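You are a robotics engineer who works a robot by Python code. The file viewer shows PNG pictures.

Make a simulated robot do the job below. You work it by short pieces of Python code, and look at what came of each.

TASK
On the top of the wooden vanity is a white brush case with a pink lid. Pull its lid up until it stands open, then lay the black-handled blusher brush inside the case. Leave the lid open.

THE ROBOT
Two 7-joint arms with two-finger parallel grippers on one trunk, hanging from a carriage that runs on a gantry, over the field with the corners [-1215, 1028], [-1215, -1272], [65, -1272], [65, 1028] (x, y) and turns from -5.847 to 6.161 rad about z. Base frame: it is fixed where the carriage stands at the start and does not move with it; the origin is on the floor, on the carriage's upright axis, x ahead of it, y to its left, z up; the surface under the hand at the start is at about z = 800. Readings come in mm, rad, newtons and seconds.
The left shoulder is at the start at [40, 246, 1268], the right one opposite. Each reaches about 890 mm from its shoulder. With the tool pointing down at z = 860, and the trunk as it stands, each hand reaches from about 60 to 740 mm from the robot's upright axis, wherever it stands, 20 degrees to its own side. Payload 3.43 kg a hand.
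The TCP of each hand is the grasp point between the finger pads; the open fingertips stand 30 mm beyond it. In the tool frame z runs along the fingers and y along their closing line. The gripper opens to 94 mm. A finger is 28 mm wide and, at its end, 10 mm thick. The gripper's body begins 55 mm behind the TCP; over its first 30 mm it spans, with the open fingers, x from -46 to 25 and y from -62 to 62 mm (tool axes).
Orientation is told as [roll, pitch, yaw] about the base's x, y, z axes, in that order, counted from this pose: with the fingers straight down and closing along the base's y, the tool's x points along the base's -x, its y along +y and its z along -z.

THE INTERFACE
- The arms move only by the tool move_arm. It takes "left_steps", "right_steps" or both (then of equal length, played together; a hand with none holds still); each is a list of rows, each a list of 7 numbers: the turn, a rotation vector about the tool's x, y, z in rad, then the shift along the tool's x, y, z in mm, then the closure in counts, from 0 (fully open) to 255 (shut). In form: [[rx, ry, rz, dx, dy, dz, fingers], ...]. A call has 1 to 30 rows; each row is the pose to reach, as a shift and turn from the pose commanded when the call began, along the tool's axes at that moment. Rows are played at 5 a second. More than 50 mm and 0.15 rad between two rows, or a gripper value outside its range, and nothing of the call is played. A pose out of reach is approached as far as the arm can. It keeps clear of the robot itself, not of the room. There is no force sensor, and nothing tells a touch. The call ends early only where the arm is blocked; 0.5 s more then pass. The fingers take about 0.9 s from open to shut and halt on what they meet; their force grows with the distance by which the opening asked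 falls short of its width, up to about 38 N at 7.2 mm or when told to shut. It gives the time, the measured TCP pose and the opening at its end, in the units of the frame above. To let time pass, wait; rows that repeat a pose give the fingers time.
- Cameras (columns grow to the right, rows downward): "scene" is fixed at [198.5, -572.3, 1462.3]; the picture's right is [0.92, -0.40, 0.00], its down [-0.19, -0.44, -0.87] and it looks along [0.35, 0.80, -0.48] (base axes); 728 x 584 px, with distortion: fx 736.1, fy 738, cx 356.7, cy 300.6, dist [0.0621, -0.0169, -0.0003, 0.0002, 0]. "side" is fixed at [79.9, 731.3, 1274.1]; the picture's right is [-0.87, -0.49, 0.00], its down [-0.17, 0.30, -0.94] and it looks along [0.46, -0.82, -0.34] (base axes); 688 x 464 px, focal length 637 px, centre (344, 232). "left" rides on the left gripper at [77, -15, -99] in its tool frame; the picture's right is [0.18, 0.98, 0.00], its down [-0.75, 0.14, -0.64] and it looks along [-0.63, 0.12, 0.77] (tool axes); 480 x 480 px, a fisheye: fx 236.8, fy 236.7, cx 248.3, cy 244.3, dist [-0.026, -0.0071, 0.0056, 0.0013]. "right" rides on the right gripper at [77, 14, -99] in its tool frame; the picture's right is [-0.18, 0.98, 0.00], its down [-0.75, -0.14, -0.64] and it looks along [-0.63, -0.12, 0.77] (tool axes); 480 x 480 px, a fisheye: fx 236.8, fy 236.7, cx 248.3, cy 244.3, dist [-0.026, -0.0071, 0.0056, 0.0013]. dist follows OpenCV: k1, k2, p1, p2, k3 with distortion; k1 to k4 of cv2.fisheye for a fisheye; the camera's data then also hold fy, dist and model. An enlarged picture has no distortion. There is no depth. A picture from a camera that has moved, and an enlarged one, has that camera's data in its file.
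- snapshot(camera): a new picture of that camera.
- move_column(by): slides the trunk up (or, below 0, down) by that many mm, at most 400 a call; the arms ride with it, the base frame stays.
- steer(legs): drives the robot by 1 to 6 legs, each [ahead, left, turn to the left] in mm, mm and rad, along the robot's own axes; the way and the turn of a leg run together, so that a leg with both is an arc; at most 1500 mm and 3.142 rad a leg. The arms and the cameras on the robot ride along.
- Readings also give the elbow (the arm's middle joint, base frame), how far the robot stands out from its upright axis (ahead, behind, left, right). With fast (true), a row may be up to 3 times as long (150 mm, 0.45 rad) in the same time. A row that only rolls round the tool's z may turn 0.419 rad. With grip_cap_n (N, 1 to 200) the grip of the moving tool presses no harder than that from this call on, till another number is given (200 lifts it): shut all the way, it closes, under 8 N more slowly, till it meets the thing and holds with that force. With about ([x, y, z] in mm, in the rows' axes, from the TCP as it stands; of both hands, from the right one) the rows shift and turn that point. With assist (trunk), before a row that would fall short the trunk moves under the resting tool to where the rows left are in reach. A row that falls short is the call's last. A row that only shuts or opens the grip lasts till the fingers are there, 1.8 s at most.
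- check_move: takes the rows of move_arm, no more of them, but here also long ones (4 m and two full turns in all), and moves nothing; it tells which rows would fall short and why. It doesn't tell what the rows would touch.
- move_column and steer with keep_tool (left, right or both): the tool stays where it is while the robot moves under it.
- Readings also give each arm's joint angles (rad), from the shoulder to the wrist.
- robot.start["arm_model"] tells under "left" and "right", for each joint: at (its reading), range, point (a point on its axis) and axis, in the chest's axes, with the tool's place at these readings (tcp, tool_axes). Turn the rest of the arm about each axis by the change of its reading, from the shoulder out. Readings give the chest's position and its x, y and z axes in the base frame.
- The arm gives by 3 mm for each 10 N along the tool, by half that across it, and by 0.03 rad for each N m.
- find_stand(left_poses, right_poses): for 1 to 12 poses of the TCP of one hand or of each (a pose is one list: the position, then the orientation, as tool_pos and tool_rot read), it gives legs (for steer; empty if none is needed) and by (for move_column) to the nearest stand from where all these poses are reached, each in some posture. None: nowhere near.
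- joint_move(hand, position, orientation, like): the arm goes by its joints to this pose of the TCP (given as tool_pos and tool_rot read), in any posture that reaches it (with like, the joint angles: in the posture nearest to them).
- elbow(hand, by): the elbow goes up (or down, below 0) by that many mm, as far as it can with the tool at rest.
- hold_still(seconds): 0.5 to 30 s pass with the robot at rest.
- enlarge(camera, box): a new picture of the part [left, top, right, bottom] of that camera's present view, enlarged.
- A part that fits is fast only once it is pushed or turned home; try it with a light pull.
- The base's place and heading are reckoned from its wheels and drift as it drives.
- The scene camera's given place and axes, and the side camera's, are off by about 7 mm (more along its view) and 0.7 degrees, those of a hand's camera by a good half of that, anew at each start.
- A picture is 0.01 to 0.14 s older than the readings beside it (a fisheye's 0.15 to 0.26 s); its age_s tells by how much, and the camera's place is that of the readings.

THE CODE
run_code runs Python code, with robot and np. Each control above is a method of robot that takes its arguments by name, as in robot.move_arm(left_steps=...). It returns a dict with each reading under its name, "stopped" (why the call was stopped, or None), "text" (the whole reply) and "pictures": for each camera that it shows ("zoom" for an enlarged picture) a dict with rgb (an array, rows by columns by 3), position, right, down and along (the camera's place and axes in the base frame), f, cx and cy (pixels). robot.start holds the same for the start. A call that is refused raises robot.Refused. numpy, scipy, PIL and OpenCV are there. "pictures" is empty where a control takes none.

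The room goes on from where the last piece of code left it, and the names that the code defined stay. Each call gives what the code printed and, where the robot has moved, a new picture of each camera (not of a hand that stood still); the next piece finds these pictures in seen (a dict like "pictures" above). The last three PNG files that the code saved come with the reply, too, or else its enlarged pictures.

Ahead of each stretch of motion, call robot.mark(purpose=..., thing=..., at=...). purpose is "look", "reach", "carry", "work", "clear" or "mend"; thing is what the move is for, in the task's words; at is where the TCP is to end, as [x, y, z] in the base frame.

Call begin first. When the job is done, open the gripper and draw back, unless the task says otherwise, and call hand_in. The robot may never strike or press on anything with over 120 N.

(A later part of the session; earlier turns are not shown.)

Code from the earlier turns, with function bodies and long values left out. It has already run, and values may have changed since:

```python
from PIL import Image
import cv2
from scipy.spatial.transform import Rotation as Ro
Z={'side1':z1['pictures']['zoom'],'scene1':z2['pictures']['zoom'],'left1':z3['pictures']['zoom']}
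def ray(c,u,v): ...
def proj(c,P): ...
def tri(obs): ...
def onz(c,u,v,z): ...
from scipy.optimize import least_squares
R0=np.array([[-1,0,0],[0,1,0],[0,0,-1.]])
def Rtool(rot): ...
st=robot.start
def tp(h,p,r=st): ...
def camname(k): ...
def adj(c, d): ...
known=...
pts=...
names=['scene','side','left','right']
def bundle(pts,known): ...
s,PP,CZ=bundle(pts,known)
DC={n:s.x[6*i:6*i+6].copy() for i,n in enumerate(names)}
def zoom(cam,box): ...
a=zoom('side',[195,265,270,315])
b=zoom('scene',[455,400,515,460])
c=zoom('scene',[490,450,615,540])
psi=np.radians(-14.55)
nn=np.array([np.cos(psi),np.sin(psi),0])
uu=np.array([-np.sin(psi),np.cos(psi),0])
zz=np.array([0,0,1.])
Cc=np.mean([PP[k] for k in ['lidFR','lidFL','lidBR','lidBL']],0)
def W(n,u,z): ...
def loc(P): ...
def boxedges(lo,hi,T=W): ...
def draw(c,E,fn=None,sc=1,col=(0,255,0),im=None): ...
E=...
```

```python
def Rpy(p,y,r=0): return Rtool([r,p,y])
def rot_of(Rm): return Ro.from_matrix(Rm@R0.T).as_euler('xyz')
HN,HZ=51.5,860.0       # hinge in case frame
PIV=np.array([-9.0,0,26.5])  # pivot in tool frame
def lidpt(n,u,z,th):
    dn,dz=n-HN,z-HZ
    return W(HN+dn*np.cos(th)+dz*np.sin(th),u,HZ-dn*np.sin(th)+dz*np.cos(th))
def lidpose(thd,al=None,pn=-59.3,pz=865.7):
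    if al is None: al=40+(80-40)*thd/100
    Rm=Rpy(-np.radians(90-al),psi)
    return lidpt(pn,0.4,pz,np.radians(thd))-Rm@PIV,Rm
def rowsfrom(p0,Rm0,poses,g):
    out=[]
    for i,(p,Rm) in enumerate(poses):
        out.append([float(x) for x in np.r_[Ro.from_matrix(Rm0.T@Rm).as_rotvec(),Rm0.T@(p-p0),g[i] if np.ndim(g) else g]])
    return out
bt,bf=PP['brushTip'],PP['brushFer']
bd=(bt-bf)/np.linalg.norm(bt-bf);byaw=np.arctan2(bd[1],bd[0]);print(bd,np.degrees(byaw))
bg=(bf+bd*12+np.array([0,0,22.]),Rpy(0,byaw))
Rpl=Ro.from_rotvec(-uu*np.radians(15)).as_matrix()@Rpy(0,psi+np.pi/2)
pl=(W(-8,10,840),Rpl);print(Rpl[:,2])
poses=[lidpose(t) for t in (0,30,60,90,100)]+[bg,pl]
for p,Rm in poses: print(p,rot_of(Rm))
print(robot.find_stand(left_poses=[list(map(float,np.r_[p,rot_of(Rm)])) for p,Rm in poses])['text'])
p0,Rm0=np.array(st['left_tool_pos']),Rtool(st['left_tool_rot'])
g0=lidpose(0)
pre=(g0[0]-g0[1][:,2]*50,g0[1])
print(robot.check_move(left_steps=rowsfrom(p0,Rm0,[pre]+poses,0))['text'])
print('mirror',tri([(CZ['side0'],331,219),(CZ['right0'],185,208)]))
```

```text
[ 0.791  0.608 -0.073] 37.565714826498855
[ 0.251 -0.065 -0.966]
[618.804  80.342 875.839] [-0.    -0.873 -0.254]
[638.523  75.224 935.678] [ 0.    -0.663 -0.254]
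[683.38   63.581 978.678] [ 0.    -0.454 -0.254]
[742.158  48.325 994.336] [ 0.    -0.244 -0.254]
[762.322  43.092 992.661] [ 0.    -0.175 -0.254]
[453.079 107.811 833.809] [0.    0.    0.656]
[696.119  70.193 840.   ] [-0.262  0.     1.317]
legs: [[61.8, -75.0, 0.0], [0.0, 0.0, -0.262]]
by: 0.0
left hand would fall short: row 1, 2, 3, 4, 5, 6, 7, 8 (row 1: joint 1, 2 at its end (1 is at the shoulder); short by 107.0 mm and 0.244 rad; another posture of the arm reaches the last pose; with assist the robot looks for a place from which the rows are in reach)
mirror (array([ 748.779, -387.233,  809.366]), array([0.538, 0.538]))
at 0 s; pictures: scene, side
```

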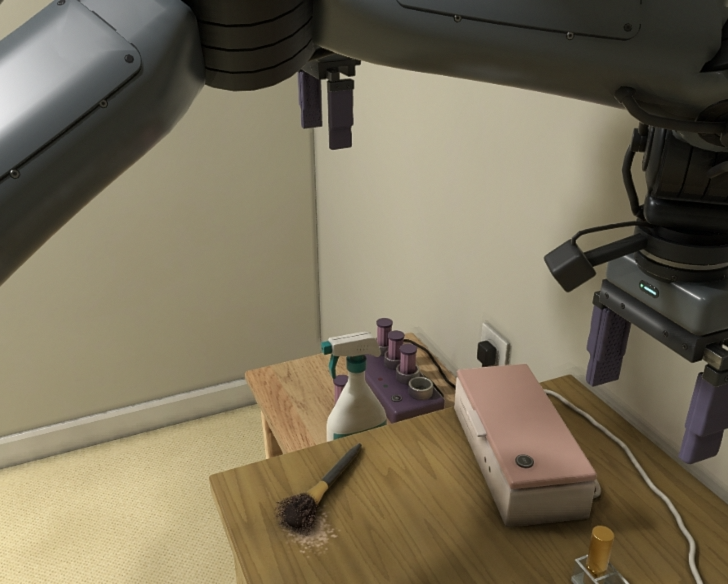

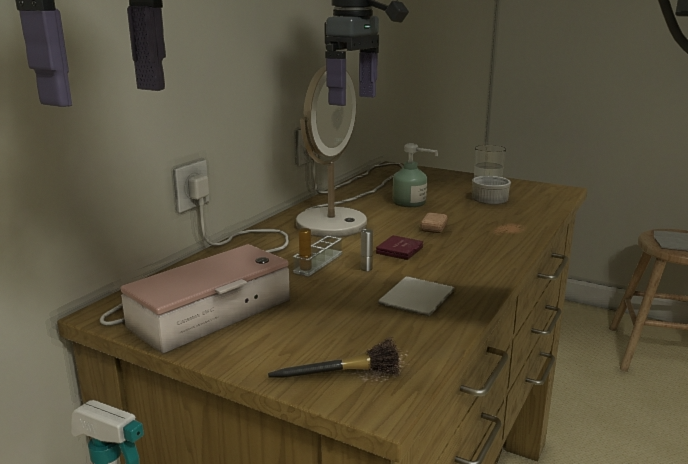

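```python
AM=st['arm_model']
def fk(h,q,full=False):
    m=AM[h];Rm=np.eye(3);t=np.zeros(3);pts_=[];axs=[]
    for i in range(7):
        ax=np.array(m['axis'][i]);pt=np.array(m['point'][i])
        pts_.append(Rm@pt+t);axs.append(Rm@ax)
        Ri=cv2.Rodrigues(ax/np.linalg.norm(ax)*(q[i]-m['at'][i]))[0]
        t=Rm@(pt-Ri@pt)+t;Rm=Rm@Ri
    p=Rm@np.array(m['tcp'])+t;Rt=Rm@np.array(m['tool_axes']).T
    return (p,Rt,np.array(pts_),np.array(axs)) if full else (p,Rt)
def tochest(p,Rm,base):
    Rb=Ro.from_euler('z',base[2]).as_matrix()
    return Rb.T@(p-np.array([base[0],base[1],base[3]])),Rb.T@Rm
def ik(h,p,Rm,q0,base,mid=0.0,it=60):
    p,Rm=tochest(p,Rm,base);rg=np.array(AM[h]['range']);q=np.array(q0,float)
    for _ in range(it):
        pp,Rt,P,A=fk(h,q,True)
        e=np.r_[(p-pp)/300,cv2.Rodrigues(Rm@Rt.T)[0].ravel()]
        J=np.vstack([np.cross(A,pp-P).T/300,A.T])
        d1=np.maximum(q-rg[:,0],1e-3);d2=np.maximum(rg[:,1]-q,1e-3)
        push=np.clip(0.35-d1,0,None)-np.clip(0.35-d2,0,None)
        w=np.ones(7)
        for k in range(3):
            Jw=J*w;Ji=Jw.T@np.linalg.inv(Jw@Jw.T+1e-4*np.eye(6))
            dq=w*(Ji@e+mid*(np.eye(7)-Ji@Jw)@push)
            blk=((q>=rg[:,1]-1e-6)&(dq>0))|((q<=rg[:,0]+1e-6)&(dq<0))
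            if not blk.any(): break
            w[blk]=0
        dq*=min(1,0.2/(np.abs(dq).max()+1e-9))
        q=np.clip(q+dq,rg[:,0],rg[:,1])
        if np.abs(dq).max()<1e-4: break
    pp,Rt=fk(h,q)
    return q,np.linalg.norm(p-pp),np.linalg.norm(cv2.Rodrigues(Rm@Rt.T)[0])
from scipy.spatial.transform import Slerp
def interp(A,B,n):
    sl=Slerp([0,1],Ro.from_matrix([A[1],B[1]]))
    return [(A[0]+(B[0]-A[0])*t,sl(t).as_matrix()) for t in np.arange(1,n+1)/n]
def follow(h,q,way,base,n=6,mid=0.15,show=True):
    rg=np.array(AM[h]['range']);worst=0
    for A,B in zip(way[:-1],way[1:]):
        for p,Rm in interp(A,B,n):
            q,e,er=ik(h,p,Rm,q,base,mid,it=15);worst=max(worst,e+300*er)
        if show: print('  ',q,'err %.1f %.3f'%(e,er),'margin %.2f'%np.minimum(q-rg[:,0],rg[:,1]-q).min(),'elbow',np.round(fk(h,q,True)[2][3]+[base[0],base[1],base[3]]))
    return q,worst
for h in ['left','right']:
    for base in ([0,0,0,1268],[60,0,0,1268],[60,0,0,1150],[60,200,0,1268],[60,200,0,1150]):
        if h=='left' and base[1]>0: continue
        q=np.array(AM[h]['at']);p,Rm=fk(h,q);print(h,base)
        follow(h,q,[(p+[base[0],base[1],base[3]],Rm),pre]+poses,base)
```

```text
left [0, 0, 0, 1268]
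   [-1.152  2.566  0.587  2.025 -0.162 -0.604  2.369] err 86.1 0.100 margin 0.00 elbow [ 319.  416. 1364.]
   [-1.152  2.566  0.559  1.959 -0.115 -0.52   2.341] err 125.2 0.121 margin 0.00 elbow [ 319.  417. 1363.]
   [-1.152  2.566  0.743  1.868 -0.398 -0.322  2.438] err 97.5 0.124 margin 0.00 elbow [ 319.  413. 1367.]
   [-1.152  2.566  0.889  1.732 -0.597 -0.079  2.437] err 113.1 0.189 margin 0.00 elbow [ 320.  410. 1371.]
   [-1.152  2.566  0.946  1.614 -0.683  0.108  2.398] err 160.8 0.307 margin 0.00 elbow [ 320.  409. 1372.]
   [-1.152  2.566  0.949  1.586 -0.694  0.154  2.39 ] err 180.7 0.353 margin 0.00 elbow [ 320.  409. 1373.]
   [-1.152  2.566  0.513  1.91  -0.479  0.134  3.002] err 119.4 0.486 margin 0.00 elbow [ 318.  418. 1362.]
   [-1.152  2.566  0.827  1.484 -0.792  0.281  3.002] err 250.3 0.850 margin 0.00 elbow [ 320.  411. 1369.]
left [60, 0, 0, 1268]
   [-1.152  2.566  0.561  2.153 -0.156 -0.73   2.385] err 72.2 0.099 margin 0.00 elbow [ 379.  417. 1363.]
   [-1.152  2.566  0.534  2.073 -0.105 -0.629  2.35 ] err 107.0 0.123 margin 0.00 elbow [ 378.  417. 1362.]
   [-1.152  2.566  0.744  1.988 -0.437 -0.421  2.498] err 75.2 0.111 margin 0.00 elbow [ 379.  413. 1367.]
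   [-1.152  2.566  0.908  1.836 -0.656 -0.138  2.507] err 85.9 0.156 margin 0.00 elbow [ 380.  410. 1371.]
   [-1.152  2.566  0.969  1.697 -0.741  0.079  2.454] err 129.6 0.262 margin 0.00 elbow [ 380.  409. 1373.]
   [-1.152  2.566  0.97   1.663 -0.749  0.132  2.44 ] err 148.5 0.306 margin 0.00 elbow [ 380.  409. 1373.]
   [-1.152  2.566  0.294  2.142 -0.165 -0.172  3.002] err 102.5 0.523 margin 0.00 elbow [ 376.  423. 1358.]
   [-1.152  2.566  0.221  2.201  0.42  -0.771  3.002] err 215.0 0.911 margin 0.00 elbow [ 375.  425. 1357.]
left [60, 0, 0, 1150]
   [-1.152  2.566  0.899  2.182 -0.644 -0.751  2.662] err 12.3 0.030 margin 0.00 elbow [ 380.  410. 1253.]
   [-1.152  2.566  0.793  2.083 -0.428 -0.675  2.505] err 36.2 0.066 margin 0.00 elbow [ 380.  412. 1250.]
   [-1.152  2.566  1.063  1.957 -0.811 -0.352  2.605] err 27.6 0.062 margin 0.00 elbow [ 379.  408. 1258.]
   [-1.152  2.566  1.2    1.767 -0.964 -0.055  2.505] err 54.1 0.132 margin 0.00 elbow [ 379.  406. 1262.]
   [-1.152  2.566  1.22   1.619 -0.998  0.135  2.407] err 103.8 0.262 margin 0.00 elbow [ 379.  406. 1262.]
   [-1.152  2.566  1.21   1.586 -0.993  0.181  2.388] err 122.9 0.311 margin 0.00 elbow [ 379.  406. 1262.]
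   [-1.152  2.566  0.891  1.816 -1.04   0.416  3.002] err 112.5 0.450 margin 0.00 elbow [ 380.  410. 1253.]
   [-1.152  2.566  0.954  1.275 -1.001  0.572  3.002] err 213.4 0.698 margin 0.00 elbow [ 380.  409. 1255.]
right [0, 0, 0, 1268]
   [ 1.325 -0.401  2.229  0.035  0.803  0.928 -1.372] err 129.6 0.552 margin 0.00 elbow [ 347. -137. 1171.]
   [ 1.206 -0.401  2.016  0.035  0.545  0.701 -1.464] err 123.3 0.360 margin 0.00 elbow [ 337. -140. 1140.]
   [ 1.37  -0.401  2.315  0.035  0.695  0.876 -1.566] err 85.5 0.274 margin 0.00 elbow [ 350. -135. 1183.]
   [ 1.46  -0.401  2.467  0.035  0.786  1.001 -1.566] err 32.3 0.126 margin 0.00 elbow [ 355. -132. 1208.]
   [ 1.521 -0.401  2.566  0.119  0.715  0.985 -1.705] err 31.3 0.083 margin 0.00 elbow [ 357. -129. 1226.]
   [ 1.56  -0.401  2.566  0.203  0.74   0.924 -1.715] err 49.3 0.134 margin 0.00 elbow [ 358. -129. 1239.]
   [ 1.178 -0.401  2.566  0.035  1.224  1.036 -2.135] err 77.4 0.233 margin 0.00 elbow [ 324. -129. 1122.]
   [ 1.262 -0.401  2.184  0.035  0.773  0.688 -3.002] err 42.8 0.086 margin 0.00 elbow [ 341. -137. 1153.]
right [60, 0, 0, 1268]
   [ 1.35  -0.401  2.325  0.035  1.013  1.058 -1.217] err 145.2 0.695 margin 0.00 elbow [ 408. -135. 1177.]
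   [ 1.242 -0.401  2.128  0.035  0.77   0.879 -1.323] err 138.6 0.557 margin 0.00 elbow [ 400. -138. 1148.]
   [ 1.392 -0.401  2.377  0.035  0.922  1.007 -1.378] err 101.4 0.427 margin 0.00 elbow [ 411. -134. 1189.]
   [ 1.48  -0.401  2.491  0.035  1.03   1.074 -1.349] err 48.2 0.246 margin 0.00 elbow [ 416. -131. 1214.]
   [ 1.493 -0.401  2.566  0.035  0.894  1.077 -1.518] err 2.1 0.005 margin 0.00 elbow [ 416. -129. 1217.]
   [ 1.545 -0.401  2.566  0.148  0.9    0.993 -1.559] err 17.7 0.052 margin 0.00 elbow [ 418. -129. 1234.]
   [ 1.163 -0.401  2.449  0.035  1.411  0.915 -1.953] err 103.3 0.327 margin 0.00 elbow [ 384. -132. 1119.]
   [ 1.25  -0.401  2.25   0.035  0.834  0.749 -3.002] err 29.1 0.074 margin 0.00 elbow [ 399. -136. 1148.]
right [60, 0, 0, 1150]
   [ 1.669 -0.401  2.566  0.035  1.466  1.217 -0.979] err 149.1 0.653 margin 0.00 elbow [ 420. -129. 1155.]
   [ 1.641 -0.401  2.359  0.035  1.466  1.025 -0.965] err 130.5 0.655 margin 0.00 elbow [ 421. -134. 1150.]
   [ 1.698 -0.401  2.506  0.035  1.466  1.098 -1.01 ] err 92.6 0.435 margin 0.00 elbow [ 420. -131. 1166.]
   [ 1.74  -0.401  2.421  0.035  1.466  0.953 -1.021] err 46.4 0.202 margin 0.00 elbow [ 419. -133. 1181.]
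   [ 1.727 -0.401  2.566  0.1    1.218  1.046 -1.274] err 11.0 0.035 margin 0.00 elbow [ 419. -129. 1174.]
   [ 1.765 -0.401  2.566  0.208  1.178  0.977 -1.361] err 24.9 0.079 margin 0.00 elbow [ 418. -129. 1186.]
   [ 1.324 -0.401  2.566  0.035  1.466  0.906 -1.942] err 143.7 0.263 margin 0.00 elbow [ 402. -129. 1047.]
   [ 1.462 -0.401  2.366  0.035  1.173  0.882 -2.792] err 27.7 0.114 margin 0.00 elbow [ 416. -134. 1093.]
right [60, 200, 0, 1268]
   [ 1.836 -0.401  2.566  1.979  0.852 -0.946 -3.002] err 130.8 0.429 margin 0.00 elbow [ 414.   71. 1326.]
   [ 1.739 -0.401  2.566  1.688  0.581 -0.747 -2.705] err 123.5 0.402 margin 0.00 elbow [ 418.   71. 1295.]
   [ 1.914 -0.401  2.566  1.559  0.648 -0.215 -2.553] err 113.6 0.333 margin 0.00 elbow [ 409.   71. 1351.]
   [ 1.931 -0.401  2.566  1.202  0.681  0.344 -2.273] err 72.7 0.209 margin 0.00 elbow [ 407.   71. 1356.]
   [ 1.906 -0.401  2.566  1.022  0.711  0.576 -2.143] err 11.1 0.032 margin 0.00 elbow [ 409.   71. 1348.]
   [ 1.757 -0.367  2.31   0.749  1.006  0.562 -1.858] err 0.0 0.000 margin 0.03 elbow [ 423.   54. 1307.]
   [ 1.613 -0.401  2.566  1.238  0.984  0.428 -3.002] err 108.4 0.359 margin 0.00 elbow [ 419.   71. 1255.]
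   [ 1.312 -0.401  1.722  0.45   1.071  0.168 -3.002] err 33.4 0.088 margin 0.00 elbow [ 412.   58. 1180.]
right [60, 200, 0, 1150]
   [ 2.192 -0.401  2.566  2.141  0.905 -0.684 -3.002] err 142.0 0.405 margin 0.00 elbow [ 374.   71. 1314.]
   [ 2.08  -0.401  2.566  2.012  0.844 -0.724 -2.981] err 127.4 0.411 margin 0.00 elbow [ 391.   71. 1282.]
   [ 2.221 -0.401  2.566  1.69   0.78  -0.033 -2.607] err 116.6 0.346 margin 0.00 elbow [ 369.   71. 1322.]
   [ 2.166 -0.401  2.566  1.219  0.835  0.532 -2.209] err 69.4 0.211 margin 0.00 elbow [ 379.   71. 1307.]
   [ 2.115 -0.401  2.566  1.048  0.867  0.703 -2.074] err 6.9 0.021 margin 0.00 elbow [ 386.   71. 1292.]
   [ 1.921 -0.309  2.336  0.657  1.22   0.7   -1.726] err 0.0 0.000 margin 0.09 elbow [ 417.   35. 1243.]
   [ 1.937 -0.401  2.566  1.442  1.183  0.553 -3.002] err 120.0 0.398 margin 0.00 elbow [ 407.   71. 1239.]
   [ 1.53  -0.401  1.755  0.47   1.313  0.212 -3.002] err 45.1 0.130 margin 0.00 elbow [ 423.   58. 1131.]
at 0 s; pictures: none, as the robot has not moved
```

```python
rng=np.random.default_rng(0)
def allik(h,p,Rm,base,n=40):
    rg=np.array(AM[h]['range']);out=[]
    for _ in range(n):
        q,e,er=ik(h,p,Rm,rng.uniform(rg[:,0],rg[:,1]),base,0.3,it=60)
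        if e<1 and er<0.01 and not any(np.abs(q-o).max()<0.35 for o in out): out.append(q)
    return out
base=[60,0,0,1268]
sols=allik('left',*pre,base,60)
rg=np.array(AM['left']['range'])
for q in sols:
    qq,w=follow('left',q,[pre]+poses,base,n=4,show=False)
    print(q,'margin %.2f'%np.minimum(q-rg[:,0],rg[:,1]-q).min(),'elbow',np.round(fk('left',q,True)[2][3]+[60,0,1268]),'worst %.1f'%w,qq)
```

```text
[-0.072 -0.07  -0.334  1.992  0.237 -1.058 -0.228] margin 0.33 elbow [105. 212. 930.] worst 0.0 [ 0.581 -0.247 -0.242  1.081  0.591 -1.415  1.048]
[ 1.537  0.592 -2.157  1.989 -0.336 -0.956  2.224] margin 0.41 elbow [ 395.  414. 1241.] worst 95.8 [ 0.762  0.014 -0.412  0.951 -1.003 -1.251  2.668]
[ 0.14   0.378 -0.619  1.995  0.013 -1.088  0.511] margin 0.52 elbow [170. 354. 953.] worst 0.0 [ 0.557 -0.18  -0.261  1.135  0.226 -1.453  1.404]
[ 1.119  0.741 -1.681  1.989 -0.32  -1.011  1.796] margin 0.52 elbow [ 342.  452. 1147.] worst 95.8 [ 0.762  0.014 -0.412  0.951 -1.003 -1.251  2.668]
[ 0.566  0.688 -1.082  1.993 -0.212 -1.065  1.232] margin 0.52 elbow [ 262.  440. 1040.] worst 0.0 [ 0.562 -0.139 -0.251  1.143 -0.09  -1.457  1.696]
at 0 s; pictures: none, as the robot has not moved
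```

```python
qg=np.array([0.35,0.55,-0.85,1.99,-0.1,-1.07,0.87])
for base in ([0,0,0,1268],[60,0,0,1268],[60,-60,0,1268],[60,0,0,1220]):
    q,e,er=ik('left',*pre,qg,base,0.2);print(base,q,e)
    follow('left',q,[pre]+poses,base,n=5)
base=[60,0,0,1268]
pre2=(g0[0]-g0[1][:,2]*60+np.array([0,0,40]),g0[1]);print(pre2[0])
for qg_ in (qg,[0.57,0.69,-1.08,2,-0.2,-1.07,1.23]):
    q1,e,er=ik('left',*pre2,qg_,base,0.2);q0=np.array(AM['left']['at']);print(q1)
    for t in np.linspace(0,1,9):
        p,Rm,P,A=fk('left',q0+(q1-q0)*t,True);print(round(t,2),np.round(p+[60,0,1268]),Rm[:,2],np.round(P[3]+[60,0,1268]))
```

```text
[0, 0, 0, 1268] [ 0.407  0.458 -0.735  1.808 -0.254 -1.017  0.905] 4.106574695320246e-08
   [ 0.48   0.397 -0.796  1.607 -0.185 -0.909  0.858] err 0.0 0.000 margin 0.80 elbow [208. 357. 993.]
   [ 0.559  0.146 -0.422  1.521 -0.756 -1.222  0.97 ] err 0.0 0.000 margin 0.55 elbow [243. 283. 997.]
   [ 0.81  -0.088 -0.175  1.149 -0.95  -1.46   0.914] err 0.0 0.000 margin 0.31 elbow [ 305.  211. 1058.]
   [ 1.273 -0.184 -0.189  0.339 -0.572 -1.331  0.567] err 0.0 0.000 margin 0.22 elbow [ 366.  179. 1200.]
   [ 1.424 -0.28  -0.043  0.035 -0.003 -1.287  0.024] err 22.5 0.009 margin 0.00 elbow [ 366.  151. 1251.]
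   [ 0.149 -0.254 -0.013  1.694 -0.744 -1.944  1.416] err 0.0 0.000 margin 0.06 elbow [120. 161. 949.]
   [ 0.828 -0.144 -0.231  0.713 -0.242 -1.277  1.829] err 0.0 0.000 margin 0.26 elbow [ 307.  190. 1064.]
[60, 0, 0, 1268] [ 0.327  0.563 -0.825  1.994 -0.112 -1.082  0.892] 2.255731478814584e-07
   [ 0.39   0.496 -0.869  1.808 -0.075 -0.983  0.86 ] err 0.0 0.000 margin 0.70 elbow [236. 387. 990.]
   [ 0.386  0.128 -0.361  1.753 -0.799 -1.335  0.97 ] err 0.0 0.000 margin 0.53 elbow [254. 278. 966.]
   [ 0.594 -0.196 -0.06   1.467 -0.948 -1.662  0.806] err 0.0 0.000 margin 0.21 elbow [ 312.  178. 1010.]
   [ 0.933 -0.217 -0.038  0.946 -0.809 -1.684  0.727] err 0.0 0.000 margin 0.18 elbow [ 384.  172. 1096.]
   [ 1.108 -0.2   -0.082  0.637 -0.766 -1.583  0.725] err 0.0 0.000 margin 0.20 elbow [ 410.  176. 1148.]
   [-0.035 -0.122 -0.22   1.919 -0.364 -1.933  1.215] err 0.0 0.000 margin 0.07 elbow [119. 198. 932.]
   [ 0.559 -0.148 -0.254  1.144 -0.013 -1.458  1.625] err 0.0 0.000 margin 0.25 elbow [ 303.  188. 1001.]
[60, -60, 0, 1268] [ 0.222  0.657 -0.633  2.035 -0.309 -0.984  0.988] 3.9584378089289184e-08
   [ 0.297  0.587 -0.703  1.854 -0.223 -0.903  0.905] err 0.0 0.000 margin 0.66 elbow [209. 357. 995.]
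   [ 0.421  0.254 -0.282  1.764 -1.139 -1.217  1.262] err 0.0 0.000 margin 0.33 elbow [262. 263. 979.]
   [ 0.585 -0.219  0.148  1.509 -1.097 -1.713  0.748] err 0.0 0.000 margin 0.18 elbow [ 309.  117. 1009.]
   [ 0.894 -0.177  0.093  1.033 -0.887 -1.747  0.667] err 0.0 0.000 margin 0.22 elbow [ 380.  129. 1083.]
   [ 1.044 -0.141  0.034  0.761 -0.856 -1.668  0.689] err 0.0 0.000 margin 0.26 elbow [ 406.  140. 1126.]
   [-0.067 -0.117 -0.07   1.974 -0.345 -1.935  1.042] err 0.0 0.000 margin 0.07 elbow [109. 145. 930.]
   [ 0.517 -0.107 -0.145  1.221  0.009 -1.486  1.484] err 0.0 0.000 margin 0.29 elbow [293. 145. 991.]
[60, 0, 0, 1220] [ 0.294  0.477 -0.635  2.075 -0.375 -1.195  0.967] 3.7484474239757713e-07
   [ 0.388  0.47  -0.748  1.901 -0.251 -1.09   0.924] err 0.0 0.000 margin 0.61 elbow [239. 381. 940.]
   [ 0.391 -0.06  -0.173  1.8   -0.95  -1.506  0.899] err 0.0 0.000 margin 0.34 elbow [257. 220. 919.]
   [ 0.62  -0.265 -0.03   1.542 -0.756 -1.783  0.592] err 0.0 0.000 margin 0.14 elbow [315. 157. 972.]
   [ 0.932 -0.257 -0.05   1.071 -0.475 -1.801  0.421] err 0.0 0.000 margin 0.14 elbow [ 381.  158. 1050.]
   [ 1.071 -0.252 -0.05   0.82  -0.429 -1.747  0.402] err 0.0 0.000 margin 0.15 elbow [ 403.  160. 1090.]
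   [-0.002 -0.062 -0.301  2.011 -0.144 -2.007  1.066] err 10.8 0.032 margin 0.00 elbow [129. 216. 882.]
   [ 0.579 -0.162 -0.275  1.241  0.159 -1.579  1.478] err 0.0 0.000 margin 0.24 elbow [307. 183. 958.]
[574.315  91.889 954.407]
[ 0.281  0.496 -0.646  2.097 -0.354 -1.196  0.967]
0.0 [ 606.  336. 1213.] [ 0.002 -0.001 -1.   ] [ 319.  414. 1467.]
0.12 [ 598.  469. 1190.] [ 0.174  0.069 -0.982] [ 262.  486. 1447.]
0.25 [ 573.  562. 1135.] [ 0.302  0.115 -0.946] [ 204.  542. 1400.]
0.38 [ 548.  601. 1057.] [ 0.405  0.131 -0.905] [ 157.  575. 1332.]
0.5 [539. 580. 972.] [ 0.497  0.117 -0.86 ] [ 127.  585. 1249.]
0.62 [549. 502. 905.] [ 0.581  0.076 -0.81 ] [ 120.  569. 1162.]
0.75 [569. 382. 874.] [ 0.655  0.011 -0.756] [ 134.  529. 1082.]
0.88 [584. 238. 892.] [ 0.711 -0.077 -0.699] [ 166.  468. 1019.]
1.0 [574.  92. 954.] [ 0.741 -0.192 -0.643] [209. 391. 980.]
[ 0.508  0.645 -0.861  2.089 -0.536 -1.153  1.378]
0.0 [ 606.  336. 1213.] [ 0.002 -0.001 -1.   ] [ 319.  414. 1467.]
0.12 [ 593.  475. 1199.] [ 0.162  0.099 -0.982] [ 259.  482. 1454.]
0.25 [ 561.  573. 1151.] [ 0.267  0.164 -0.95 ] [ 201.  536. 1414.]
0.38 [ 532.  615. 1074.] [ 0.347  0.187 -0.919] [ 156.  571. 1352.]
0.5 [524. 595. 988.] [ 0.424  0.168 -0.89 ] [ 132.  585. 1274.]
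0.62 [539. 517. 917.] [ 0.509  0.113 -0.854] [ 133.  576. 1192.]
0.75 [566. 392. 884.] [ 0.597  0.03  -0.802] [ 158.  546. 1118.]
0.88 [585. 243. 898.] [ 0.679 -0.074 -0.73 ] [ 202.  496. 1061.]
1.0 [574.  92. 954.] [ 0.741 -0.192 -0.643] [ 256.  431. 1029.]
at 0 s; pictures: none, as the robot has not moved
```

```python
print('spray top',tri([(CZ['side0'],105,410),(CZ['scene0'],352,338),(CZ['left0'],253,140)]))
def onx(c,u,v,x):
    o,d=ray(c,u,v);return o+d*(x-o[0])/d[0]
print('mirror edge',onx(CZ['side0'],302,125,749),onx(CZ['side0'],356,100,749),onx(CZ['side0'],330,62,760))
print('mirror L knob',tri([(CZ['side0'],303,124),(CZ['right0'],224,292)]))
base=[60,0,0,1268]
for P1 in ([555,105,1000],[550,120,1030]):
  hi=(np.array(P1,float),g0[1])
  q1,e,er=ik('left',*hi,[0.57,0.69,-1.08,2,-0.2,-1.07,1.23],base,0.2);q0=np.array(AM['left']['at']);print(q1,e)
  for t in np.linspace(0,1,9):
    p,Rm,P,A=fk('left',q0+(q1-q0)*t,True);p=p+[60,0,1268];a0=np.array([606,336,1213.]);d=(hi[0]-a0)/np.linalg.norm(hi[0]-a0)
    print(round(t,2),np.round(p),round(np.linalg.norm(np.cross(p-a0,d))),np.round(P[3]+[60,0,1268]))
```

```text
spray top (array([587.131, 353.206, 849.916]), array([3.528, 2.238, 4.958]))
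mirror edge [ 749.    -280.834 1031.254] [ 749.    -494.62  1048.688] [ 760.    -404.232 1135.651]
mirror L knob (array([ 753.005, -285.055, 1035.044]), array([4.206, 4.206]))
[ 0.351  0.423 -0.446  2.194 -1.145 -1.269  1.579] 0.00111018063527606
0.0 [ 606.  336. 1213.] 0 [ 319.  414. 1467.]
0.12 [ 579.  473. 1195.] 114 [ 259.  488. 1447.]
0.25 [ 534.  566. 1143.] 226 [ 200.  544. 1399.]
0.38 [ 496.  601. 1064.] 314 [ 153.  577. 1327.]
0.5 [481. 577. 980.] 358 [ 126.  584. 1241.]
0.62 [492. 498. 915.] 344 [ 124.  565. 1152.]
0.75 [521. 380. 891.] 272 [ 145.  521. 1072.]
0.88 [549. 242. 920.] 152 [ 185.  455. 1013.]
1.0 [ 555.  105. 1000.] 0 [234. 373. 982.]
[ 1.125  0.796 -1.226  2.26  -1.224 -0.987  2.404] 0.004506878180225677
0.0 [ 606.  336. 1213.] 0 [ 319.  414. 1467.]
0.12 [ 567.  485. 1222.] 109 [ 247.  478. 1469.]
0.25 [ 510.  584. 1186.] 222 [ 181.  531. 1436.]
0.38 [ 469.  620. 1113.] 307 [ 137.  567. 1376.]
0.5 [ 464.  591. 1032.] 340 [ 125.  584. 1303.]
0.62 [492. 506. 972.] 312 [ 147.  581. 1232.]
0.75 [533. 385. 955.] 233 [ 198.  560. 1179.]
0.88 [559. 248. 980.] 121 [ 267.  521. 1155.]
1.0 [ 550.  120. 1030.] 0 [ 337.  468. 1166.]
at 0 s; pictures: none, as the robot has not moved
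```

```python
robot.mark(purpose='reach',thing='pink lid of the brush case',at=[float(x) for x in g0[0]])
r=robot.steer(legs=[[60,0,0]]);print(r['text'])
try:
    r=robot.joint_move(hand='left',position=[560,100,1000],orientation=[float(x) for x in rot_of(g0[1])],like=[0.57,0.69,-1.08,2.15,-0.6,-1.15,1.4]);print(r['text'])
except robot.Refused as e: print('refused',e)
```

```text
clock: 1.2
left_tool_pos: [603.0, 337.4, 1213.6]
left_tool_rot: [-0.002, 0.001, 0.002]
left_gripper_width: 93.9
left_joint angles: [-0.759, 2.56, 0.798, 1.389, -1.461, 0.682, 2.154]
left_elbow: [314.8, 414.2, 1466.8]
right_tool_pos: [660.9, -218.2, 1129.0]
right_tool_rot: [-0.001, 0.0, 0.001]
right_gripper_width: 94.0
right_joint angles: [2.155, -0.41, 2.332, 1.239, 1.279, 0.661, -2.29]
right_elbow: [374.1, -132.3, 1426.6]
trunk travel left (down, up): [-581.0, 200.0]
robot x, y, heading: [59.1, 1.1, 0.001]
stands out: [658.0, 94.0, 498.0, 322.0]
chest position: [58.2, -0.4, 1267.5]
chest axes: [[1.0, 0.0018, 0.0004], [-0.0018, 1.0, 0.0], [-0.0004, 0.0, 1.0]]
clock: 5.8
left_tool_pos: [560.9, 98.7, 999.1]
left_tool_rot: [-0.001, -0.868, -0.253]
left_gripper_width: 93.9
left_joint angles: [0.675, 0.634, -0.819, 2.159, -1.138, -1.148, 1.953]
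left_elbow: [294.2, 433.0, 1058.1]
right_tool_pos: [660.8, -218.1, 1128.7]
right_tool_rot: [-0.001, 0.0, 0.001]
right_gripper_width: 94.0
right_joint angles: [2.15, -0.412, 2.325, 1.237, 1.283, 0.656, -2.288]
right_elbow: [374.1, -132.3, 1426.6]
trunk travel left (down, up): [-581.0, 200.0]
robot x, y, heading: [59.3, 1.1, 0.001]
stands out: [658.0, 94.0, 509.0, 322.0]
chest position: [56.3, 0.4, 1269.7]
chest axes: [[1.0, 0.0018, 0.0], [-0.0018, 1.0, 0.0001], [0.0, -0.0001, 1.0]]
at 6 s; pictures: scene, right, left, side
```

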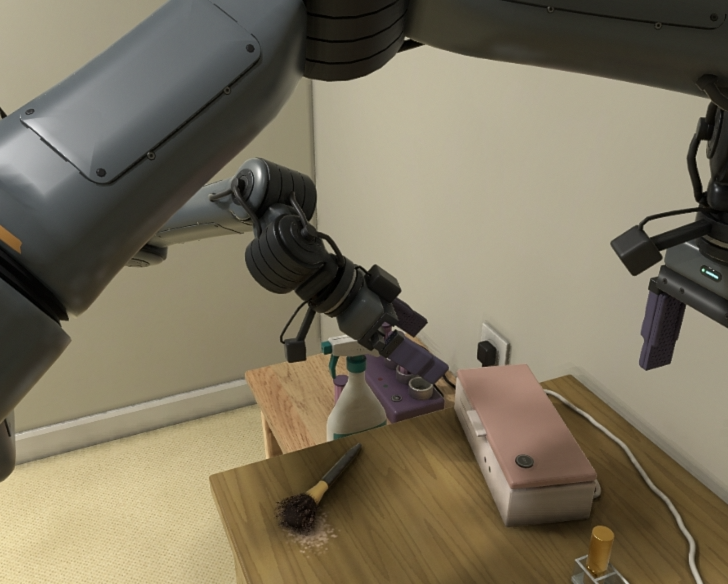

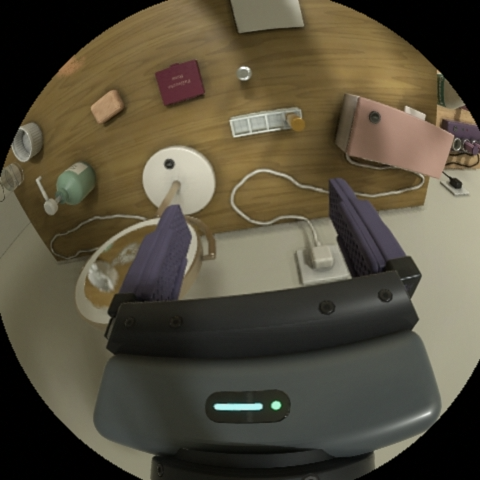

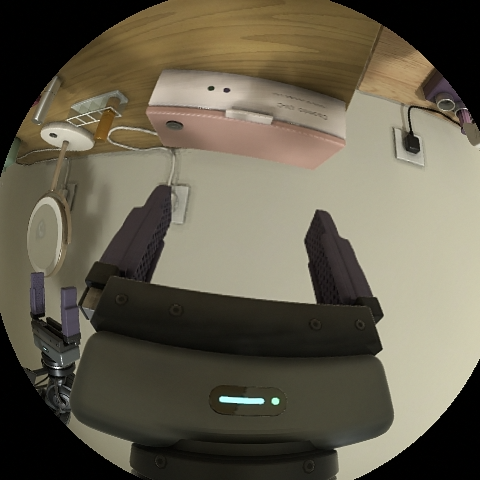

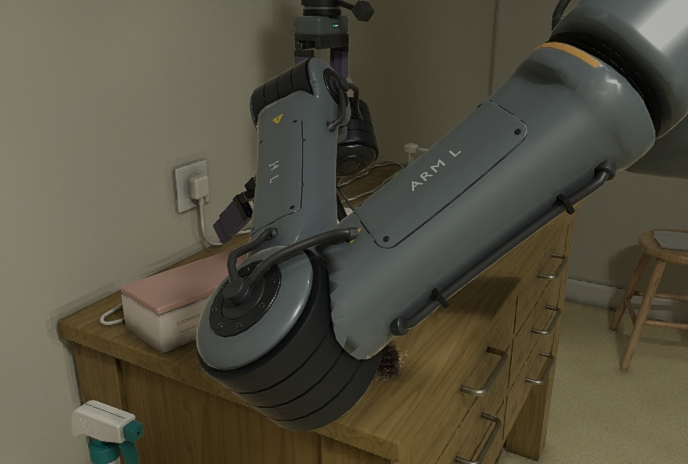

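```python
cmd=(np.array([560,100,1000.]),g0[1].copy())
def caseE(th=0):
    T=lambda n,u,z: lidpt(n,u,z,np.radians(th))
    return boxedges([-52,-116,800],[51.5,116,858])+boxedges([-52,-116,860.5],[51.5,116,870],T)+boxedges([-64,-24.6,863.7],[-52,25.4,867.7],T)
def handE(r,h='left',w=None):
    w=(r[h+'_gripper_width'] if w is None else w)/2
    T=lambda x,y,z: tp(h,[x,y,z],r)
    return boxedges([-14,w,0],[14,w+10,30],T)+boxedges([-14,-w-10,0],[14,-w,30],T)
l1=zoom('left',[135,55,360,180]);Z['left3']=robot.enlarge(camera='left',box=[135,55,360,180])['pictures']['zoom']
draw(l1,caseE(),'a.png',sc=2)
sc1=zoom('scene',[350,280,520,460]);draw(sc1,caseE()+handE(r),'b.png')
l2=zoom('left',[120,170,360,300]);draw(l2,handE(r),'c.png',sc=2)
print(robot.check_move(left_steps=rowsfrom(*cmd,[pre]+poses,0))['text'])
```

```text
every row is in reach
at 6 s; pictures: scene, side, a.png, b.png, c.png
```

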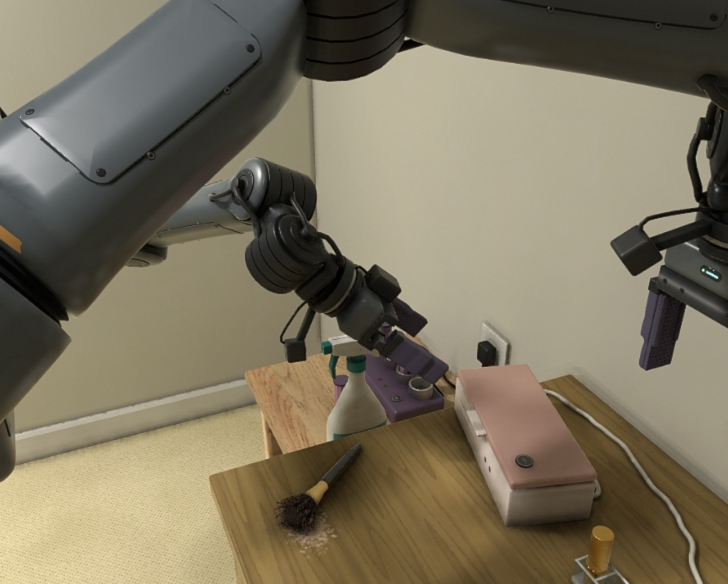

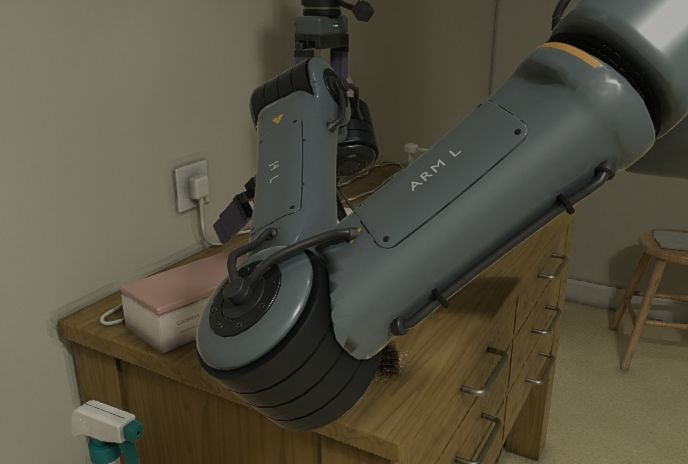

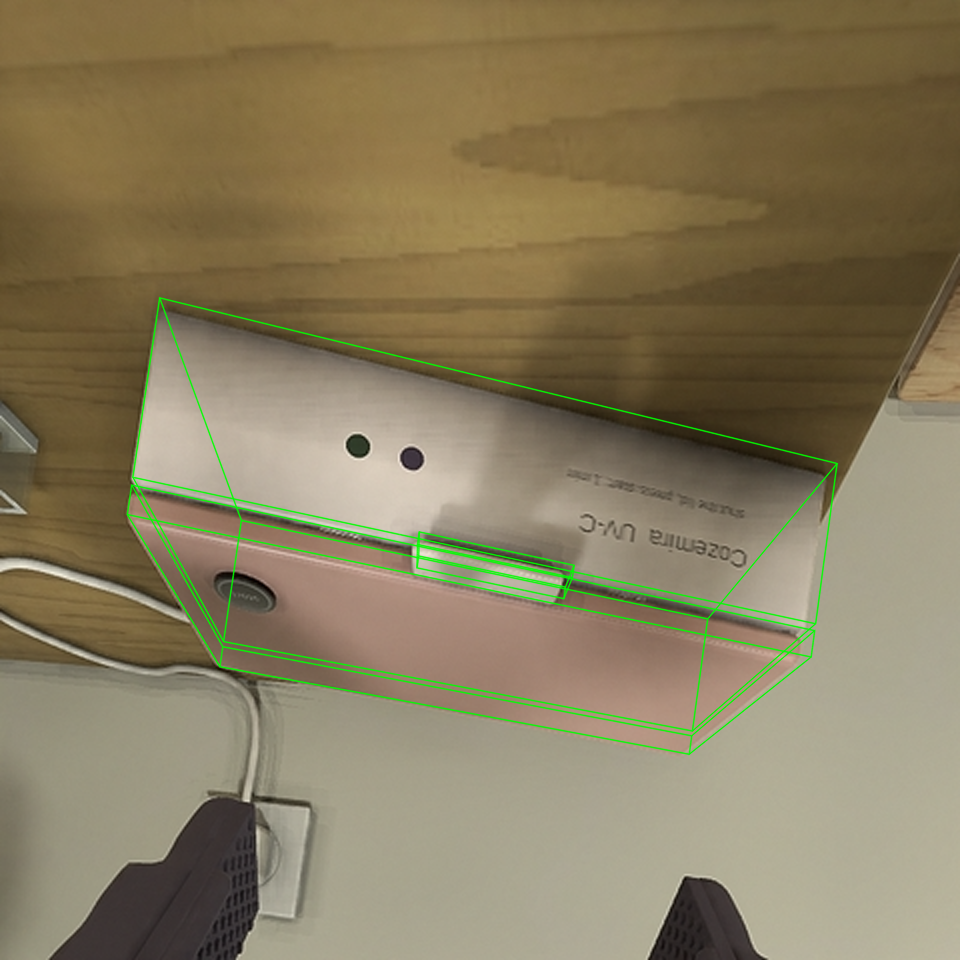

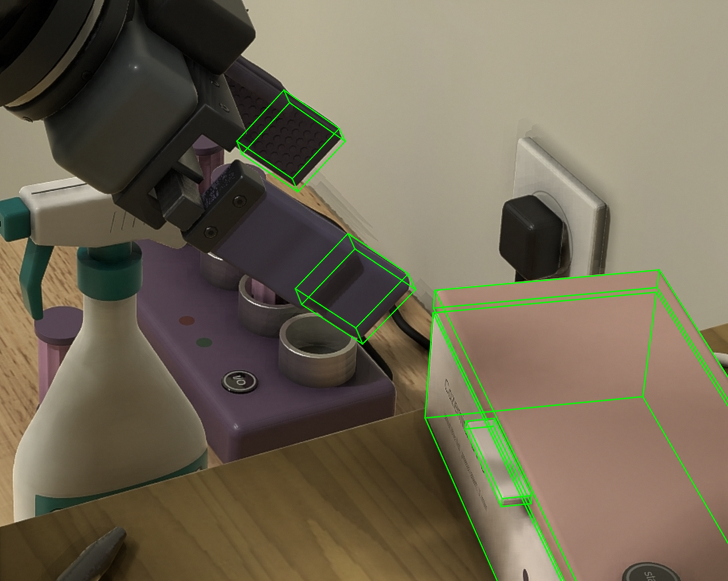

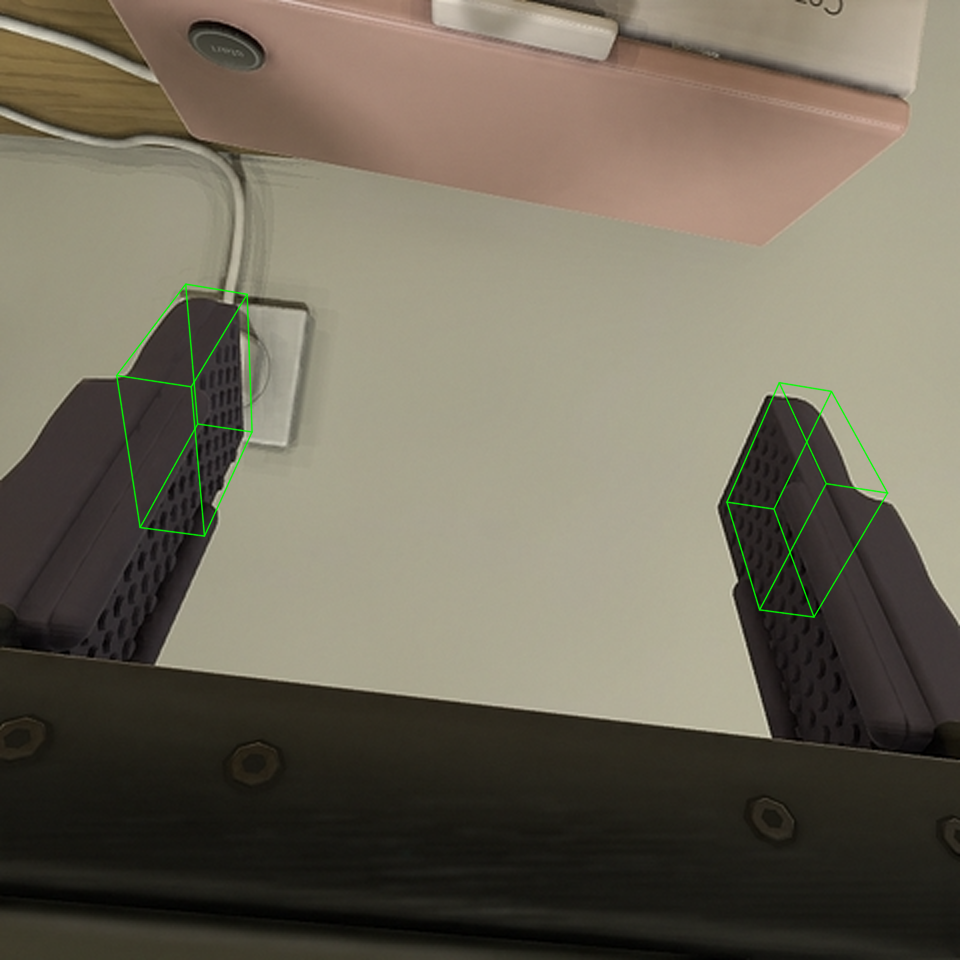

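```python
def cnt(w): return float(np.clip(255*(1-w/94),0,255))
grip=0.0
def go(poses,g,**kw):
    global cmd,r,grip
    rows=rowsfrom(*cmd,poses,g)
    r=robot.move_arm(left_steps=rows,**kw)
    cmd=(poses[-1][0].copy(),poses[-1][1].copy());grip=rows[-1][6]
    Rm=Rtool(r['left_tool_rot'])
    print('stopped',r['stopped'],'t',r['clock'],'pos',r['left_tool_pos'],'err',np.array(r['left_tool_pos'])-cmd[0],'roterr',Ro.from_matrix(Rm@cmd[1].T).as_rotvec(),'w',r['left_gripper_width'])
    print('q',r['left_joint angles'],'elbow',r['left_elbow'],'chest',r['chest position'])
    if r['stopped'] or 'short' in r['text']: print(r['text'])
    return r
def ease(n): t=np.arange(1,n+1)/n;return 0.5-0.5*np.cos(np.pi*t)
def line(A,B,n):
    sl=Slerp([0,1],Ro.from_matrix([A[1],B[1]]))
    return [(A[0]+(B[0]-A[0])*t,sl(min(t,1)).as_matrix()) for t in ease(n)]
g0=lidpose(0)
near=(g0[0]-g0[1][:,2]*15,g0[1])
r=go(line(cmd,near,7),np.linspace(20,cnt(66),7))
l1=zoom('left',[150,150,350,300]);draw(l1,caseE()+handE(r),'a.png',sc=2);Image.fromarray(l1['rgb']).resize((960,960)).save('c.png')
sc1=zoom('scene',[420,390,520,480]);draw(sc1,caseE()+handE(r),'b.png');
```

```text
stopped None t 7.5 pos [607.0, 84.0, 885.6] err [-0.682  0.771  0.119] roterr [0.003 0.001 0.001] w 65.8
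q [0.749, 0.668, -1.281, 1.854, -0.209, -0.983, 1.368] elbow [297.3, 434.4, 1065.6] chest [56.2, 0.4, 1269.3]
at 8 s; pictures: scene, left, side, a.png, c.png, b.png
```

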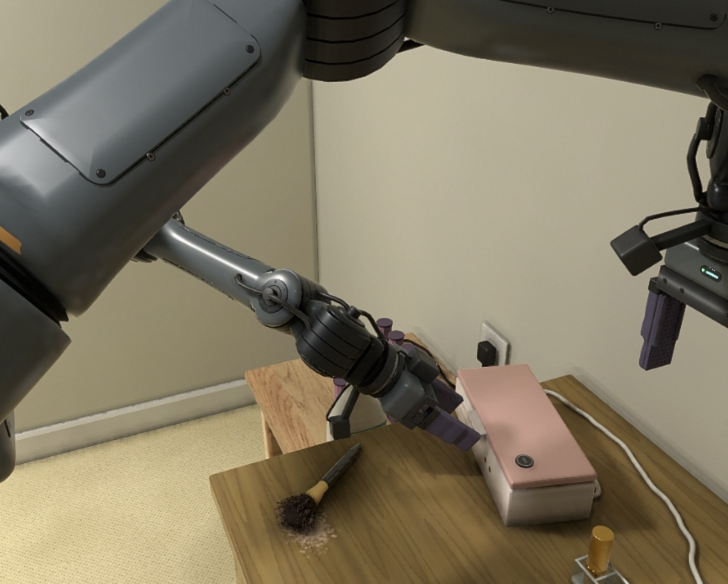

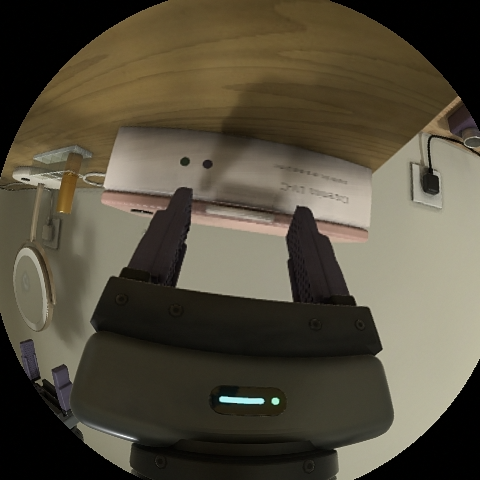

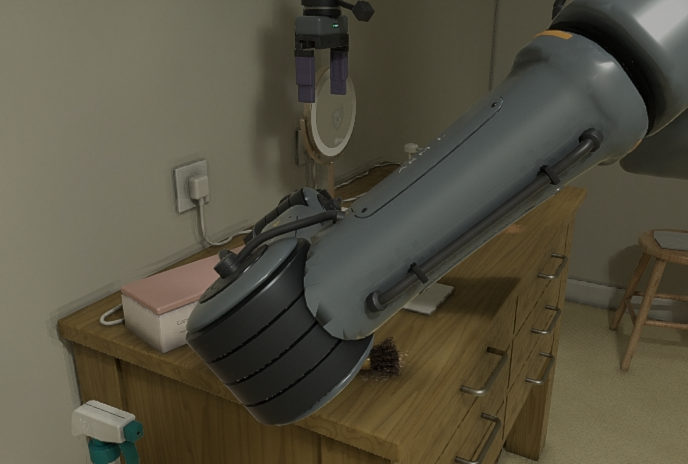

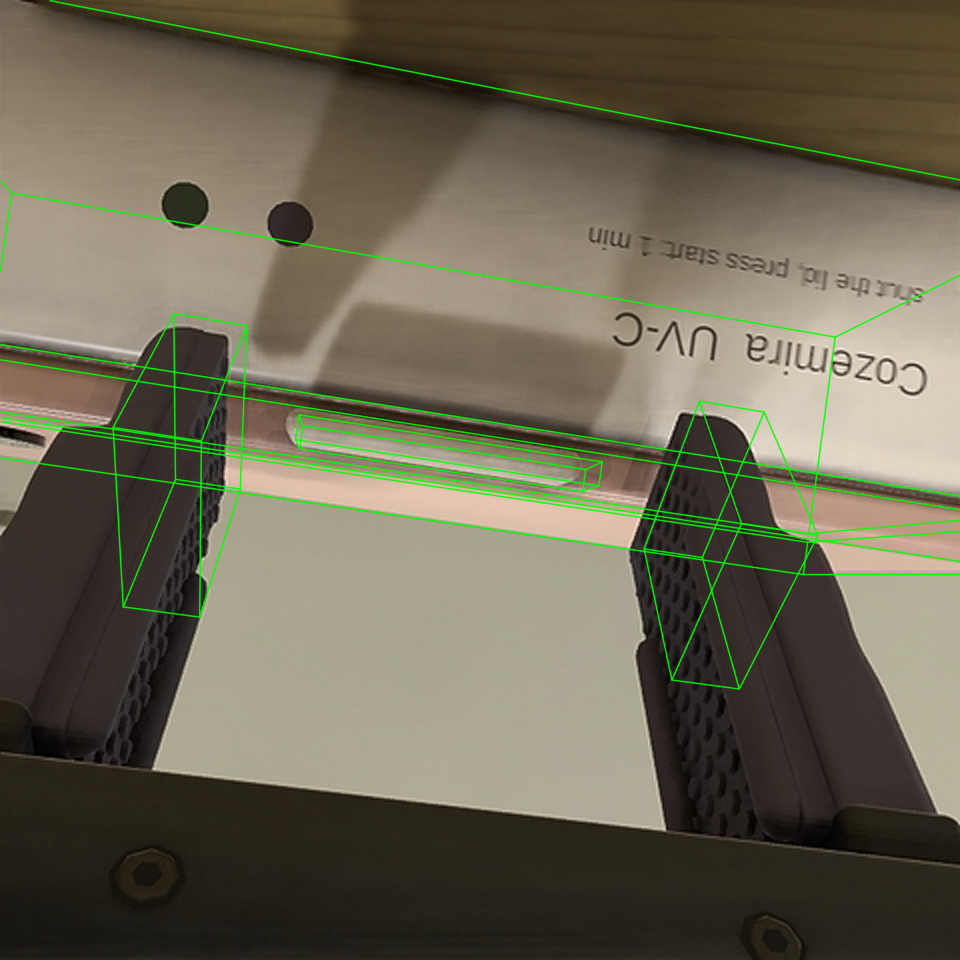

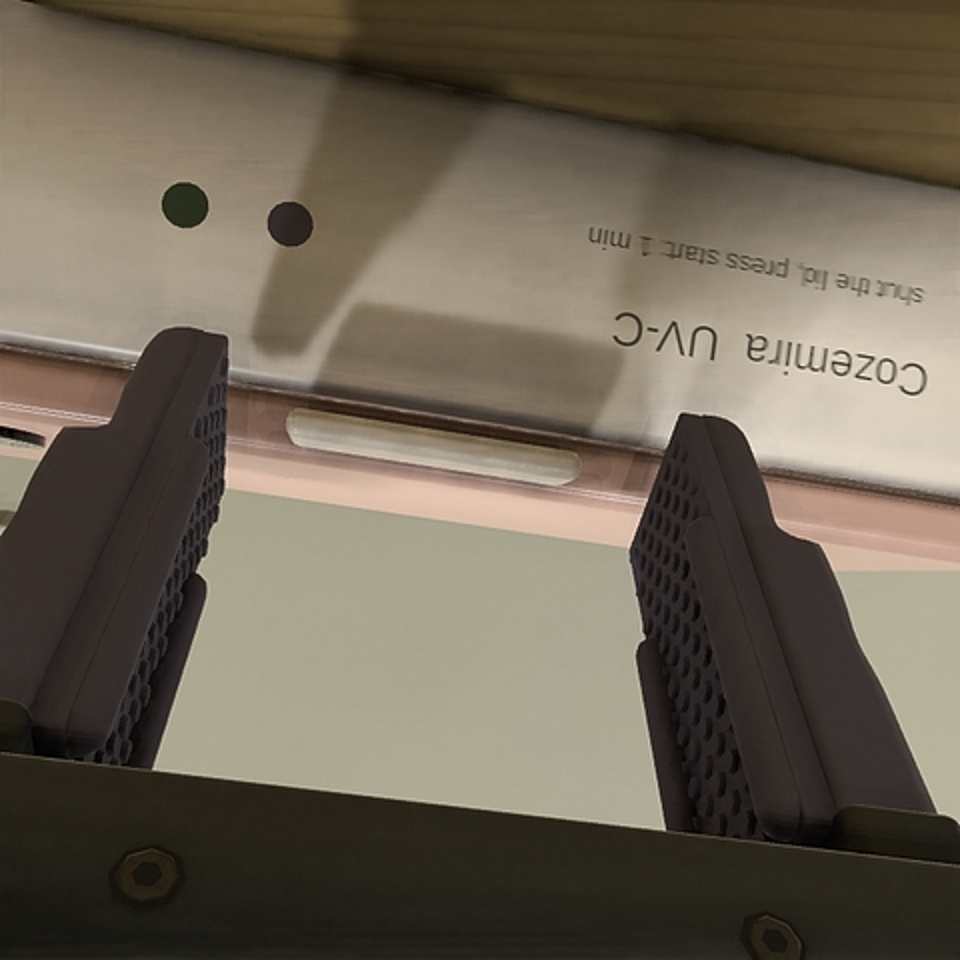

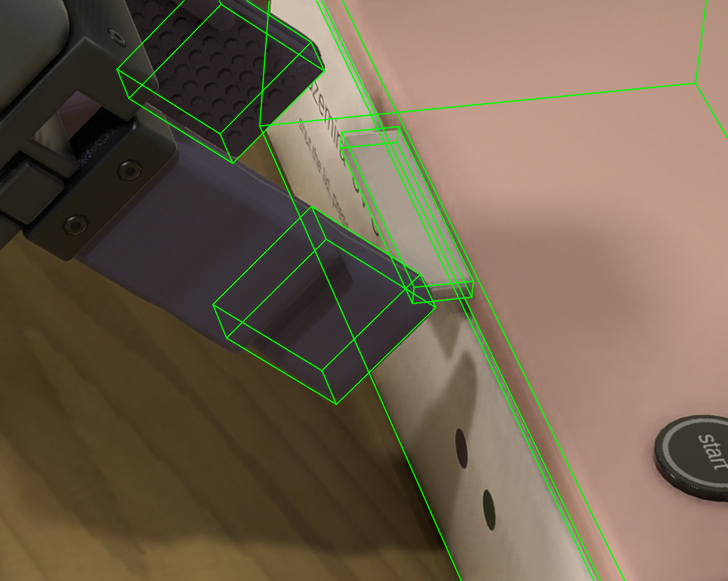

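```python
g0=lidpose(0)
r=go(line(cmd,g0,3)+[g0],[cnt(66)]*3+[255],grip_cap_n=13)
l1=zoom('left',[150,150,350,300]);Image.fromarray(l1['rgb']).resize((960,960)).save('c.png')
sc1=zoom('scene',[420,390,520,480]);draw(sc1,caseE()+handE(r),'b.png');
```

```text
stopped None t 10.1 pos [618.8, 80.5, 877.9] err [-0.004  0.158  2.061] roterr [0.002 0.001 0.   ] w 49.9
q [0.771, 0.644, -1.304, 1.798, -0.202, -0.953, 1.374] elbow [302.9, 428.6, 1064.7] chest [57.4, -0.7, 1268.2]
at 10 s; pictures: scene, left, side, c.png, b.png
```

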